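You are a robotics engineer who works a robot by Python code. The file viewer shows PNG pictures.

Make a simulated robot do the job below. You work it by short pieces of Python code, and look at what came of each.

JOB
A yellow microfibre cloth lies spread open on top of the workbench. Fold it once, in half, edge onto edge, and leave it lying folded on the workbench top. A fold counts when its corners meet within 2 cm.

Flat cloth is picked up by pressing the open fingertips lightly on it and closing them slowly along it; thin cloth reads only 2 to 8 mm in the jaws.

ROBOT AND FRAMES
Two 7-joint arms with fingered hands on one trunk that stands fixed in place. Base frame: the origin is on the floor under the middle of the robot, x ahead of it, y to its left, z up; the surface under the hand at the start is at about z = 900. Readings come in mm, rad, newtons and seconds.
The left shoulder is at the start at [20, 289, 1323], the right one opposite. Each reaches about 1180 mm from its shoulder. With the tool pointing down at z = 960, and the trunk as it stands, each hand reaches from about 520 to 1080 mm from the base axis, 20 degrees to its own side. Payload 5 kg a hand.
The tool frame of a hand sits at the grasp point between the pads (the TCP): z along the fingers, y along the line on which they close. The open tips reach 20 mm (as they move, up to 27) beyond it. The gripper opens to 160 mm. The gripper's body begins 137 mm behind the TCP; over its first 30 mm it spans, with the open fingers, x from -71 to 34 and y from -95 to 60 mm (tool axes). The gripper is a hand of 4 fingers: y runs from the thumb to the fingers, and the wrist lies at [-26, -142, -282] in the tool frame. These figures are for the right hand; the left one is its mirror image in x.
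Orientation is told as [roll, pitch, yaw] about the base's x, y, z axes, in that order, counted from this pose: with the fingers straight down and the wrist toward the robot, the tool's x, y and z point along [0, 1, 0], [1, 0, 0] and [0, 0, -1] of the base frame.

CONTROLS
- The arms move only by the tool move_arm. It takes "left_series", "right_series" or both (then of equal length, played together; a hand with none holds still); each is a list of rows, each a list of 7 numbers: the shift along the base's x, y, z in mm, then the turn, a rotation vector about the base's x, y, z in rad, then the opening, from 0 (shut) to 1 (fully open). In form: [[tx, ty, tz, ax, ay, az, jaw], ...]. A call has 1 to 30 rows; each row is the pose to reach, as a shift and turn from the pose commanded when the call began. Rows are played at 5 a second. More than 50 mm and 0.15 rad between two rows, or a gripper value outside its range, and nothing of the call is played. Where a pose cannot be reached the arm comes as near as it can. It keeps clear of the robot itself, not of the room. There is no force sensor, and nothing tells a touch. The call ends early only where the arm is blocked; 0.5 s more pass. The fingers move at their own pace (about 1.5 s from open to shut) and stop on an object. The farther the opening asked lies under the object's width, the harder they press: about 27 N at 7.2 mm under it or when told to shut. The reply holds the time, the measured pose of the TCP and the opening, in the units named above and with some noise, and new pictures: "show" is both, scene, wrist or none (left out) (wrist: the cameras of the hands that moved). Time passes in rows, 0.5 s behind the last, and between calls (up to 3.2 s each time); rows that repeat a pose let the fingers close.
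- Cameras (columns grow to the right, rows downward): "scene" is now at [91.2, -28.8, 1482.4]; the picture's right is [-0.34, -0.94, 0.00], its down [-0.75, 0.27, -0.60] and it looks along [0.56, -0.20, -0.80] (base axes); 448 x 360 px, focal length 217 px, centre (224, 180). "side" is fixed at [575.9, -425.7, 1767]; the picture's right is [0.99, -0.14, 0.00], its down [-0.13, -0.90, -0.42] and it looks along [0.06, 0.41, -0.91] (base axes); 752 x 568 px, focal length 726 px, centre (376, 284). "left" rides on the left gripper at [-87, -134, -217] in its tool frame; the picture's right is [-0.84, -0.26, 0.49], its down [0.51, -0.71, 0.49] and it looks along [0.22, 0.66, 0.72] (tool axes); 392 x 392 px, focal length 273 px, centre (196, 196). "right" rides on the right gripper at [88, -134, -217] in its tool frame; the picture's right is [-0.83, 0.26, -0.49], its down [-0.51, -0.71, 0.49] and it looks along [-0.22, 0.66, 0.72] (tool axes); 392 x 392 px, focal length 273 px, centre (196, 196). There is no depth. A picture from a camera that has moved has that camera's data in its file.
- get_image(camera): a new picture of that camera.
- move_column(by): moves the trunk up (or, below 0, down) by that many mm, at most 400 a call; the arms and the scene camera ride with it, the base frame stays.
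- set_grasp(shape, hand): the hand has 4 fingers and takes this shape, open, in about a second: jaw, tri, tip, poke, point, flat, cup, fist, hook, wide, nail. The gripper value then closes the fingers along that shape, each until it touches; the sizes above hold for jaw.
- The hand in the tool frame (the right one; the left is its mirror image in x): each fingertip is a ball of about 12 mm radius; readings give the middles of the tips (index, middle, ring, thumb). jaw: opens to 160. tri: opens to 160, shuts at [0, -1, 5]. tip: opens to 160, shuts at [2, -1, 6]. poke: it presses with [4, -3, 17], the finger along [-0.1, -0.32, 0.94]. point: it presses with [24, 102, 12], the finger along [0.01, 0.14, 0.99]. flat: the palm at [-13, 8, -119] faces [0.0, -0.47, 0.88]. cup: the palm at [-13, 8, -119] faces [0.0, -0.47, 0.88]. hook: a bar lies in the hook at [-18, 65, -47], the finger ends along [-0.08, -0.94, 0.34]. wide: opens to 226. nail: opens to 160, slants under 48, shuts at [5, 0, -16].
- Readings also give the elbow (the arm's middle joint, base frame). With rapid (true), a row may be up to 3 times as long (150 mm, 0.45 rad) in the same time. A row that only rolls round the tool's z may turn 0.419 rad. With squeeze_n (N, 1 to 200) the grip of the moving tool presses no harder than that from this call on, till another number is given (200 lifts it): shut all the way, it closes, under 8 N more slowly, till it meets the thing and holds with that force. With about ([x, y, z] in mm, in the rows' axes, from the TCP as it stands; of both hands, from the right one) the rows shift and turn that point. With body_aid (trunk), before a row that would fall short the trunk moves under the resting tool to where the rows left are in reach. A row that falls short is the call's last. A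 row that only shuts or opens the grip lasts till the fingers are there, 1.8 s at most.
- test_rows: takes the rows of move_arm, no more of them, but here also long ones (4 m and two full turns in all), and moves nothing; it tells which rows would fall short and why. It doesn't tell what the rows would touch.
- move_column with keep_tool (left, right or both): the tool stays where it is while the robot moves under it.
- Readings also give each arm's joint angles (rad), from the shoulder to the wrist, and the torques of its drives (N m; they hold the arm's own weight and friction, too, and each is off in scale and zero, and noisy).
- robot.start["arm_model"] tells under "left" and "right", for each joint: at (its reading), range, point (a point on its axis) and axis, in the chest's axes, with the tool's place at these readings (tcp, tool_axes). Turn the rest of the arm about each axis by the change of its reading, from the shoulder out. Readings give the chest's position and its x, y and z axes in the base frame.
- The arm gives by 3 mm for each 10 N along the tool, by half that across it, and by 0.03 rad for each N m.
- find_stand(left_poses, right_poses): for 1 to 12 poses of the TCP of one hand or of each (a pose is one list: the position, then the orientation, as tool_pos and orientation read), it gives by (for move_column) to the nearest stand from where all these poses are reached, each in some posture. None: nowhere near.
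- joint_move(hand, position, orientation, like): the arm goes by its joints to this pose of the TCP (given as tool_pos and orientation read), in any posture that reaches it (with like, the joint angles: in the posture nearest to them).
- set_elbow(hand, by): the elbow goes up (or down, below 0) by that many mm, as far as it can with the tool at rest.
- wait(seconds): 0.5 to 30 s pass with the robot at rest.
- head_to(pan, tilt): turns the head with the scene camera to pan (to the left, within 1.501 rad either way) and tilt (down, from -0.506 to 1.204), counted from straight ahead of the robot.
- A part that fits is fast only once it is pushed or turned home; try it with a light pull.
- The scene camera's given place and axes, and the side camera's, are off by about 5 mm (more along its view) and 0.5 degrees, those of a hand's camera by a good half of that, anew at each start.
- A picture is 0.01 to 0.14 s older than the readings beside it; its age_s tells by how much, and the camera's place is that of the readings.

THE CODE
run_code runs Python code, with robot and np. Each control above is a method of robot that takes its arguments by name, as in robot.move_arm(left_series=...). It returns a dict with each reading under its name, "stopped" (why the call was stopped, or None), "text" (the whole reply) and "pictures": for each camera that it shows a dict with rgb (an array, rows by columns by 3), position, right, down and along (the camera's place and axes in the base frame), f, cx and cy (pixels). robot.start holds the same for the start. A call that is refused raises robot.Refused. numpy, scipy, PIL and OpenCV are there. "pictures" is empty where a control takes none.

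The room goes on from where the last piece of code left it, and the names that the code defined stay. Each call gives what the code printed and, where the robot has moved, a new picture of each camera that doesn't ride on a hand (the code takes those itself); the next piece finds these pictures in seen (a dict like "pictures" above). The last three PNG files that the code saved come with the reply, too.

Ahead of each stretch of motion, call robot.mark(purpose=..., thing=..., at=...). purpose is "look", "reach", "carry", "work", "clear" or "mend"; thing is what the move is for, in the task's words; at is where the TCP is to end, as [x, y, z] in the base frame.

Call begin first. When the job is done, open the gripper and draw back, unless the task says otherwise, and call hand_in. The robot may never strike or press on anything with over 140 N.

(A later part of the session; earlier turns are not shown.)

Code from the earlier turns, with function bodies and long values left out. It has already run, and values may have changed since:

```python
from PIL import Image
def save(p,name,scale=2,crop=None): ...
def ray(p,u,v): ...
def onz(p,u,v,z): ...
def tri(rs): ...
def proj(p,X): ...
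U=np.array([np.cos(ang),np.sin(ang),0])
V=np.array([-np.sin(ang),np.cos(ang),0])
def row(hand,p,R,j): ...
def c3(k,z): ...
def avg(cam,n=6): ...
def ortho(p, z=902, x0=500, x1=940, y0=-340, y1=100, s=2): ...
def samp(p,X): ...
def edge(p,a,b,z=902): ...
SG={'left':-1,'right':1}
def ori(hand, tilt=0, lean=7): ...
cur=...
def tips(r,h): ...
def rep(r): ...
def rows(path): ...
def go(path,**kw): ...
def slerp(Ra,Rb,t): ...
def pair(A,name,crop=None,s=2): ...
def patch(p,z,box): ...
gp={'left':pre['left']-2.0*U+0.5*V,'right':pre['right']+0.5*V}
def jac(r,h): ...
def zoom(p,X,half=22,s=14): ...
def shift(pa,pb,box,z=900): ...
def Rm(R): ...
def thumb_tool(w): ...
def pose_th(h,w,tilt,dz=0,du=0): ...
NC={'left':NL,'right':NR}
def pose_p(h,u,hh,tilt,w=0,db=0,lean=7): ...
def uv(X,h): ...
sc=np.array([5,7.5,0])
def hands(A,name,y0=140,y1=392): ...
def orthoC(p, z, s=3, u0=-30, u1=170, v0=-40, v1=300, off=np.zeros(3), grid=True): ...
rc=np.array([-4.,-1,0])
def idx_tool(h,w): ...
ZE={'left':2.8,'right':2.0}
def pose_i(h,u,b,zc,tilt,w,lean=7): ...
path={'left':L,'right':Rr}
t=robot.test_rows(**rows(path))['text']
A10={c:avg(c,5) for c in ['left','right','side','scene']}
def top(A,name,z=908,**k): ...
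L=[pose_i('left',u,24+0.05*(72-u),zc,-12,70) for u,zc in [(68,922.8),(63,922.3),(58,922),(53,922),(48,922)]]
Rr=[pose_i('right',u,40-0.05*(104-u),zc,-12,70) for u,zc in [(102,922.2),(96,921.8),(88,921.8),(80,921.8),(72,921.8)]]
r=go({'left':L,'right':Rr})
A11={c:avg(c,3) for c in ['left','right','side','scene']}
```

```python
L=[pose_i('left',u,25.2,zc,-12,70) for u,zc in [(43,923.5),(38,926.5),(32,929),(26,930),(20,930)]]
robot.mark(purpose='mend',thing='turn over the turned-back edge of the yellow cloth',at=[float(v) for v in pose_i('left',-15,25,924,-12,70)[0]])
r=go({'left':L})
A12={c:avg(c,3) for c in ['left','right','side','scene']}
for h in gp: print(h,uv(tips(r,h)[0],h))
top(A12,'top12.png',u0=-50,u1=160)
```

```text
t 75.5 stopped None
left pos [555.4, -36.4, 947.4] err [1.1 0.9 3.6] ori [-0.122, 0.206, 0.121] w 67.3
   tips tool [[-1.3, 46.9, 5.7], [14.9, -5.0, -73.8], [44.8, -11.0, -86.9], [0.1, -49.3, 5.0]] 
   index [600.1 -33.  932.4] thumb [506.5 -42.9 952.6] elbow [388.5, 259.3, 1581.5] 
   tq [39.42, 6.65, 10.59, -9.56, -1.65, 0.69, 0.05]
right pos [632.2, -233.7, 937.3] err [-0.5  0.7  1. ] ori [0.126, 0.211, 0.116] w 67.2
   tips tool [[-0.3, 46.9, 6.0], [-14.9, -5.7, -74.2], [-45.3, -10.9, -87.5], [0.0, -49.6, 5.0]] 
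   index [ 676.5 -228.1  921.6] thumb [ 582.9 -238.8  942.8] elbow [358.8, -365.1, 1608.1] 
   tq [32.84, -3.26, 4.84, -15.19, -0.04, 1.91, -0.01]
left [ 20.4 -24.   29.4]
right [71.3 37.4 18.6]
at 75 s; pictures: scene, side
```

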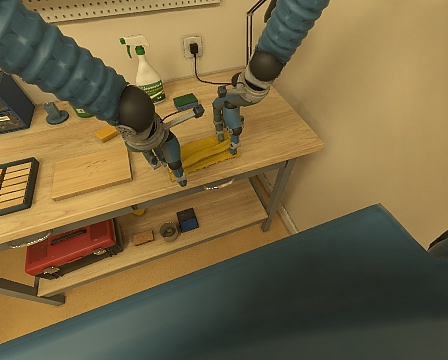

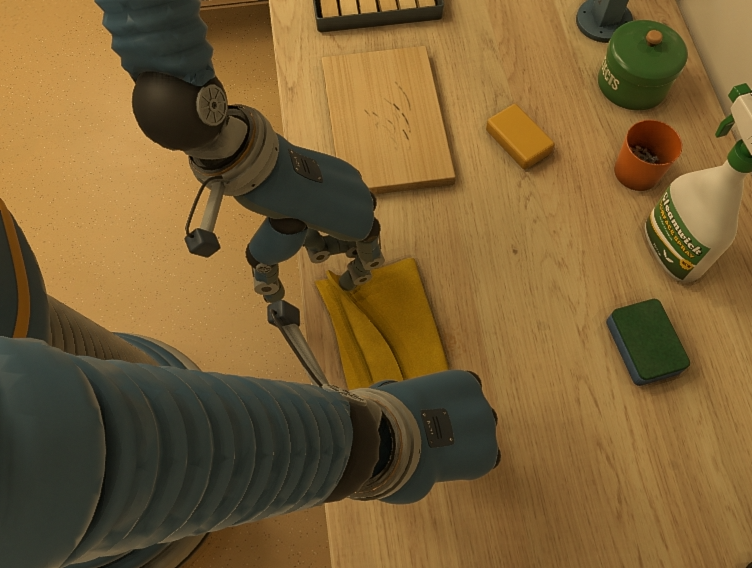

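View /workdir/runs/start0/top12.png

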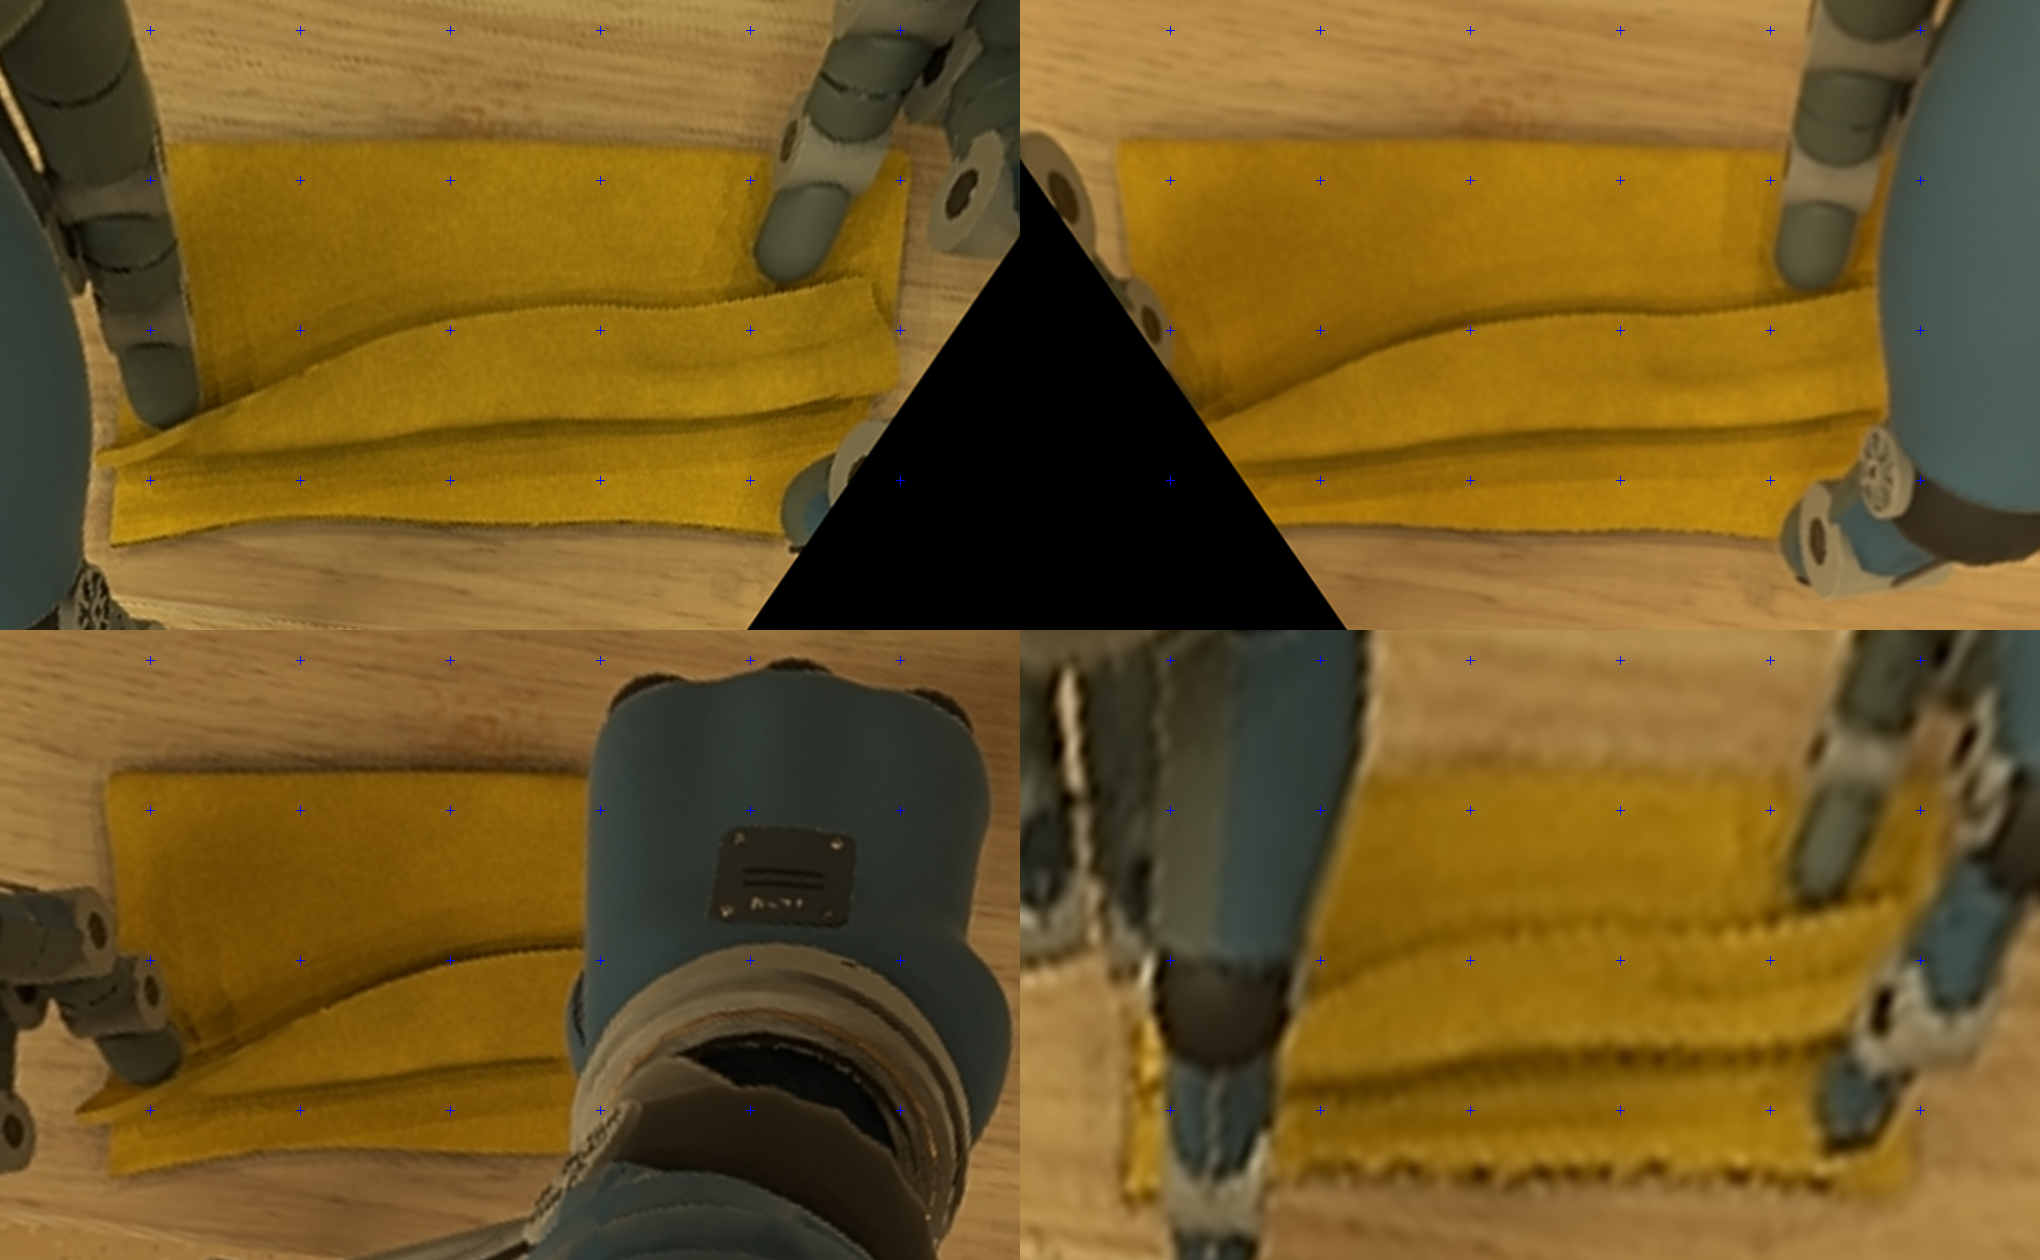

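```python
L=[pose_i('left',u,b,zc,-12,70) for u,b,zc in [(14,27,929.5),(8,30,928),(3,34,926),(-1,39,924.5),(-4,45,923.5)]]
r=go({'left':L})
A13={c:avg(c,3) for c in ['left','right','side','scene']}
for h in gp: print(h,uv(tips(r,h)[0],h))
top(A13,'top13.png',u0=-60,u1=150)
```

```text
t 76.9 stopped None
left pos [534.0, -58.0, 939.1] err [1.2 1.7 1.8] ori [-0.118, 0.209, 0.122] w 67.3
   tips tool [[-1.3, 46.9, 5.7], [14.9, -5.0, -73.8], [44.8, -11.0, -86.9], [0.1, -49.3, 5.0]] 
   index [578.6 -54.5 924. ] thumb [485.2 -64.5 944.5] elbow [390.1, 237.7, 1572.5] 
   tq [39.53, 8.12, 11.35, -9.2, -1.69, 1.06, -0.02]
right pos [632.1, -233.8, 937.3] err [-0.6  0.6  1. ] ori [0.126, 0.211, 0.116] w 67.2
   tips tool [[-0.3, 46.9, 6.0], [-14.9, -5.7, -74.2], [-45.3, -10.9, -87.5], [0.0, -49.6, 5.0]] 
   index [ 676.4 -228.2  921.6] thumb [ 582.8 -238.9  942.8] elbow [358.8, -365.1, 1608.1] 
   tq [33.94, -3.41, 4.26, -15.63, 0.02, 1.8, 0.04]
left [ -3.4 -42.9  21. ]
right [71.2 37.3 18.6]
at 77 s; pictures: scene, side
```

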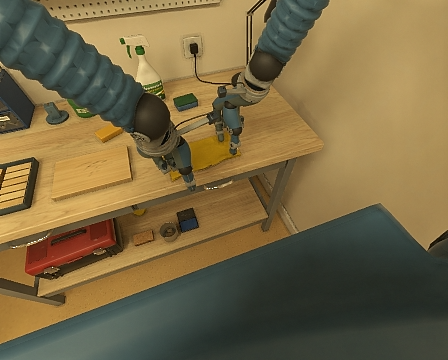

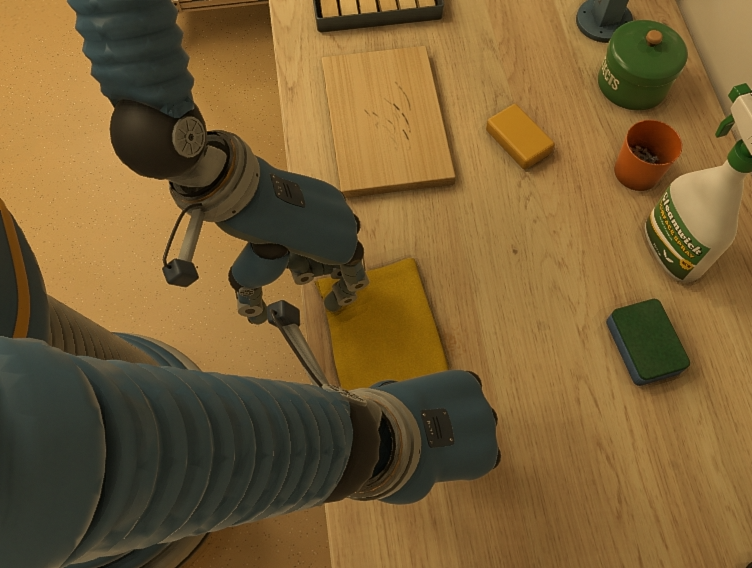

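View /workdir/runs/start0/top13.png

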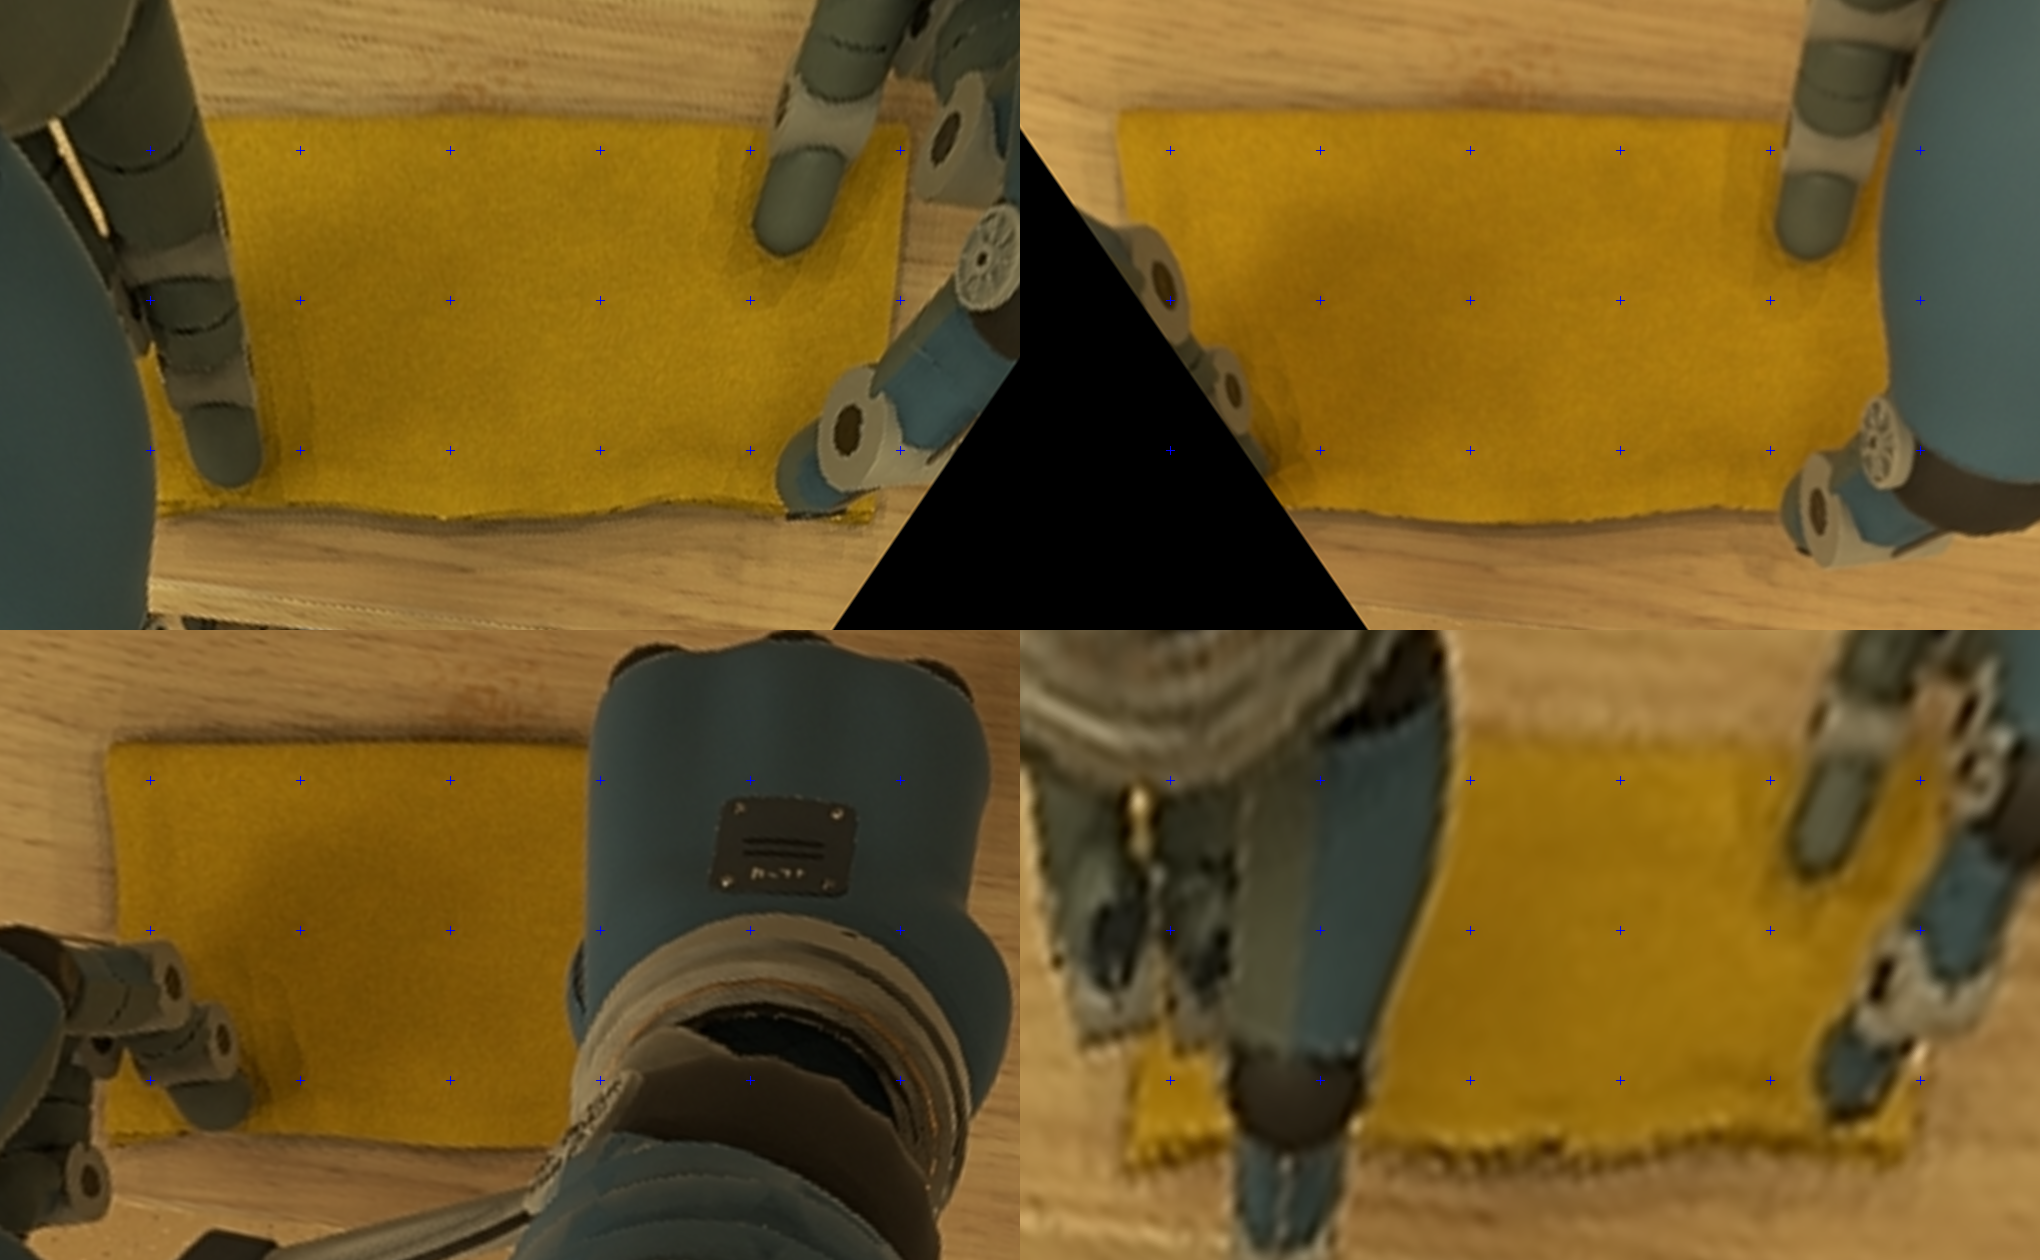

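```python
end={'left':np.array([590,70,1060.]),'right':np.array([590,-345,1080.])}
robot.mark(purpose='clear',thing='folded yellow cloth',at=[float(v) for v in end['right']])
path={};n=9
for h in gp:
    p0,Ra=cur[h];ws=[]
    for i in range(1,n+1):
        t=i/n; e=3*t*t-2*t**3; ez=0.6*t+0.4*np.sin(t*np.pi/2); ex=3*(t**1.5)**2-2*(t**1.5)**3
        p=p0+(end[h]-p0)*ex; p[2]=p0[2]+(end[h][2]-p0[2])*ez
        ws.append((p,slerp(Ra,ori(h,-4,2),e),(70+90*min(1,max(0,(t-0.12)/0.8)))/160))
    path[h]=ws
t=robot.test_rows(**rows(path))['text'];print(t)
if t.startswith('every'):
    r=go(path)
    A14={c:avg(c,6) for c in ['left','right','side','scene']}
    top(A14,'top14.png',u0=-60,u1=150)
    save(A14['side'],'side.png',4,(290,230,520,520))
    pair(A14,'h2.png')
```

```text
every row is in reach
left fingertips at the last pose, as now bent (base frame): [[636.0, 75.0, 1054.0], [588.0, 88.0, 1137.0], [579.0, 117.0, 1149.0], [541.0, 64.0, 1061.0]]
right fingertips at the last pose, as now bent (base frame): [[635.0, -338.0, 1072.0], [590.0, -362.0, 1155.0], [589.0, -392.0, 1168.0], [540.0, -350.0, 1080.0]]
t 79.8 stopped None
left pos [590.6, 70.1, 1062.6] err [0.6 0.1 2.6] ori [-0.036, 0.073, 0.116] w 147.2
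   tips tool [[0.2, 86.7, 6.3], [14.9, -5.0, -73.8], [44.8, -11.0, -86.9], [-0.4, -92.8, 3.7]] 
   index [ 676.   80. 1050.] thumb [ 498.5   58.8 1065.7] elbow [314.5, 339.9, 1658.6] 
   tq [36.54, 3.29, 9.33, -12.52, -1.99, 0.95, 0.21]
right pos [587.6, -344.7, 1082.5] err [-2.4  0.3  2.5] ori [0.04, 0.072, 0.113] w 144.6
   tips tool [[0.1, 91.0, 4.3], [-14.9, -5.7, -74.2], [-45.3, -10.9, -87.5], [0.0, -92.9, 3.0]] 
   index [ 677.4 -334.2 1071.7] thumb [ 495.3 -355.1 1086.2] elbow [209.5, -418.7, 1705.4] 
   tq [26.17, -11.5, 4.05, -19.75, -0.04, 2.66, -0.01]
at 83 s; pictures: scene, side, side.png, h2.png
```

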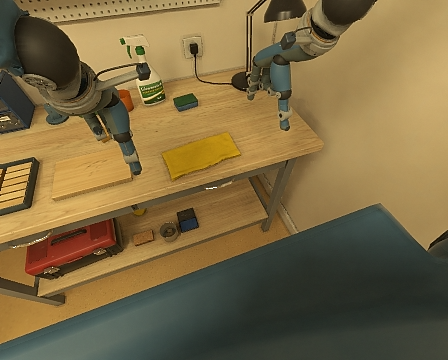

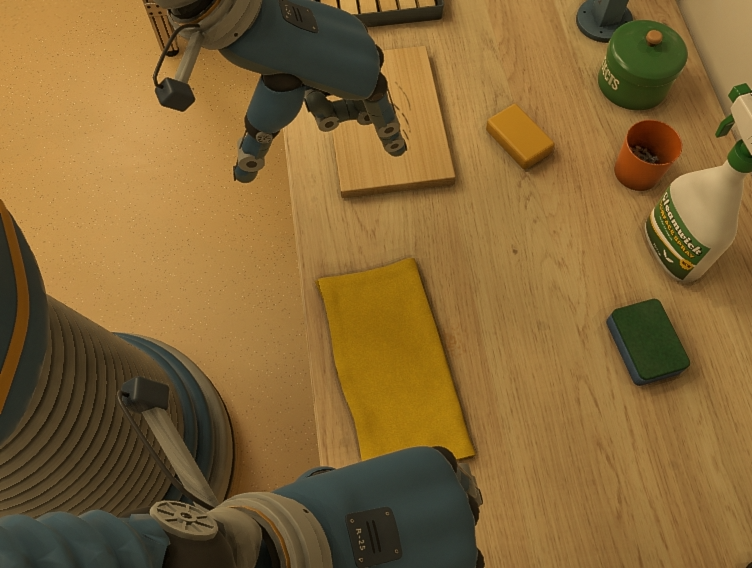

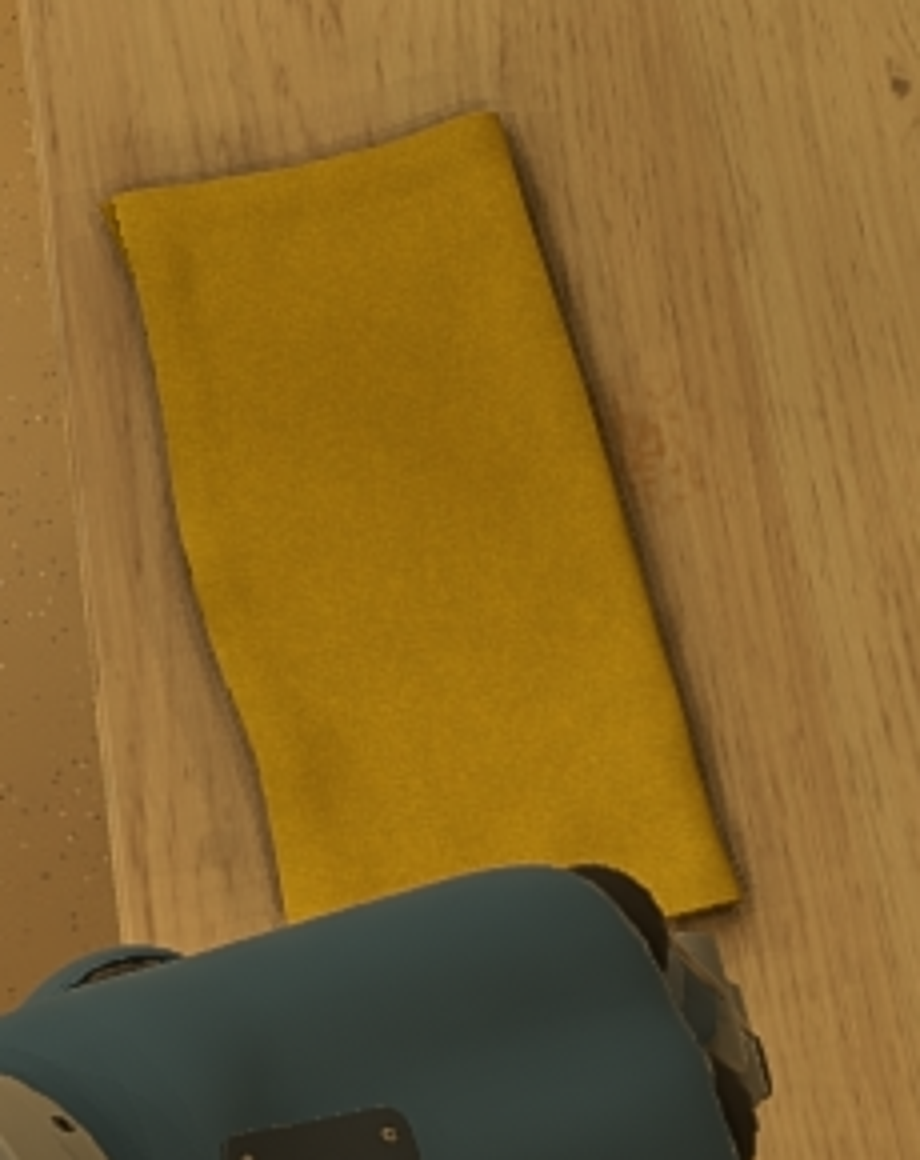

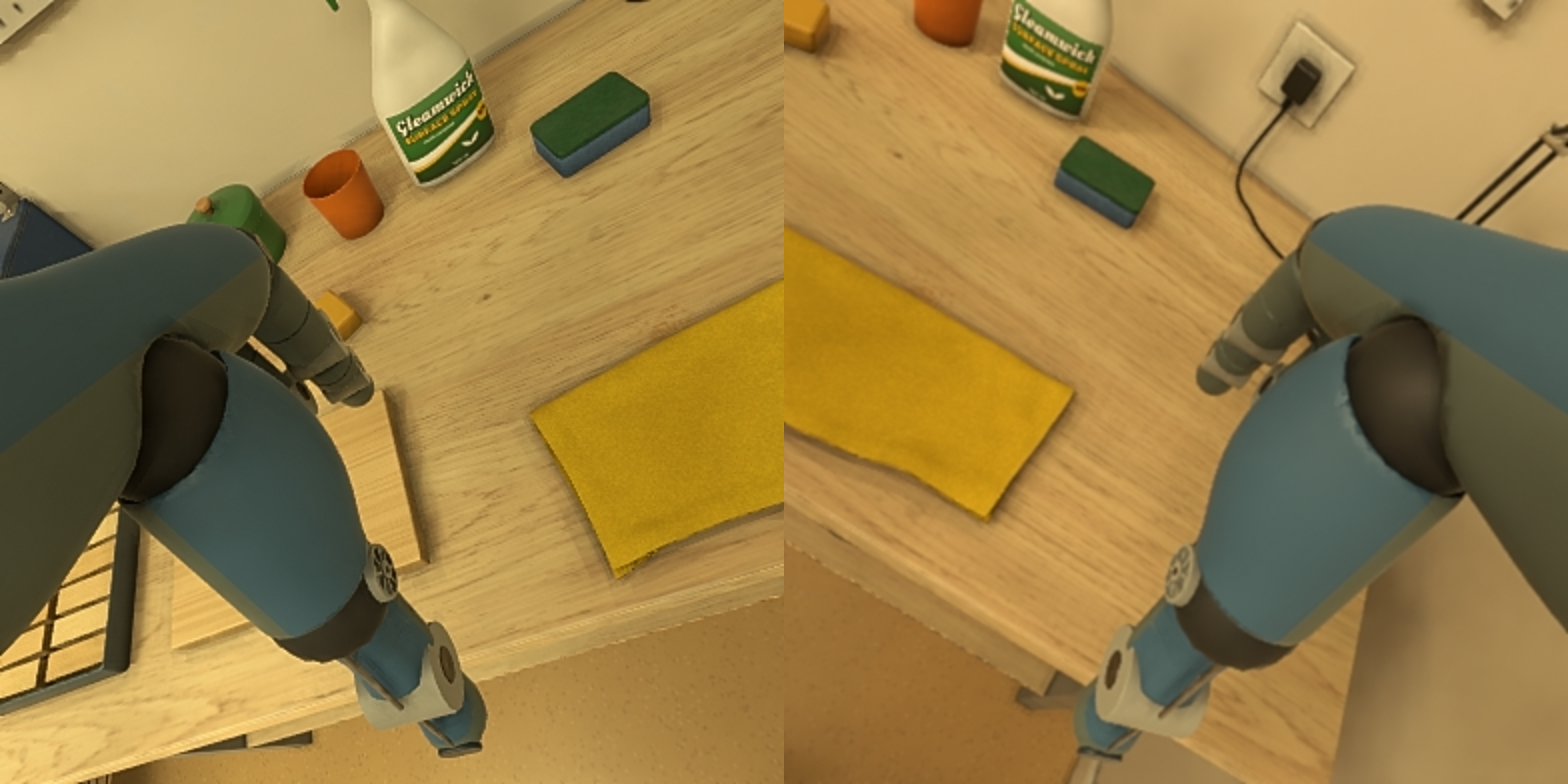

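View /workdir/runs/start0/top14.png

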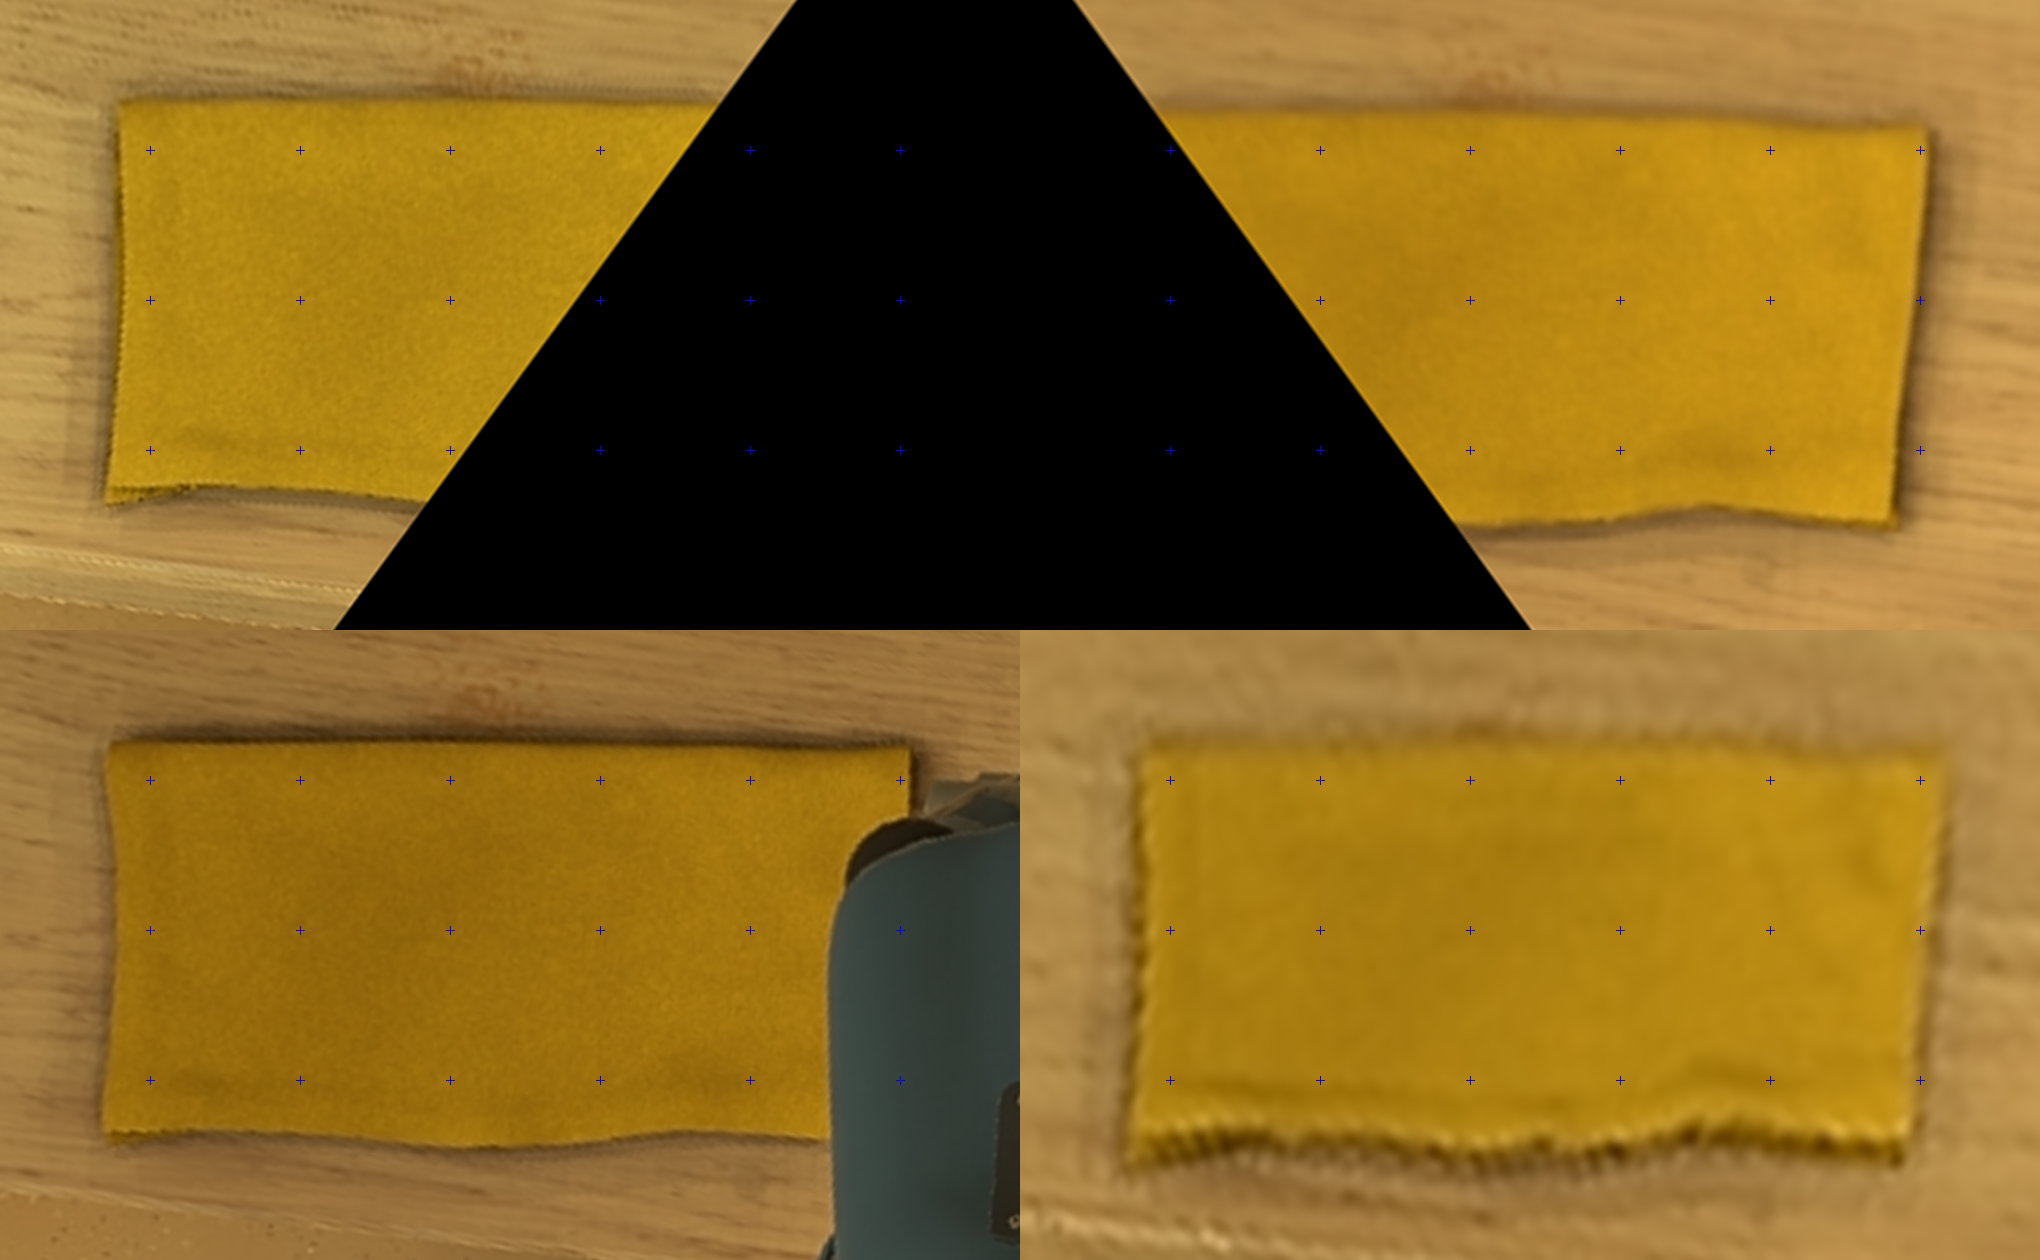

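Request:
hand_in()

```text
Handed in.
```

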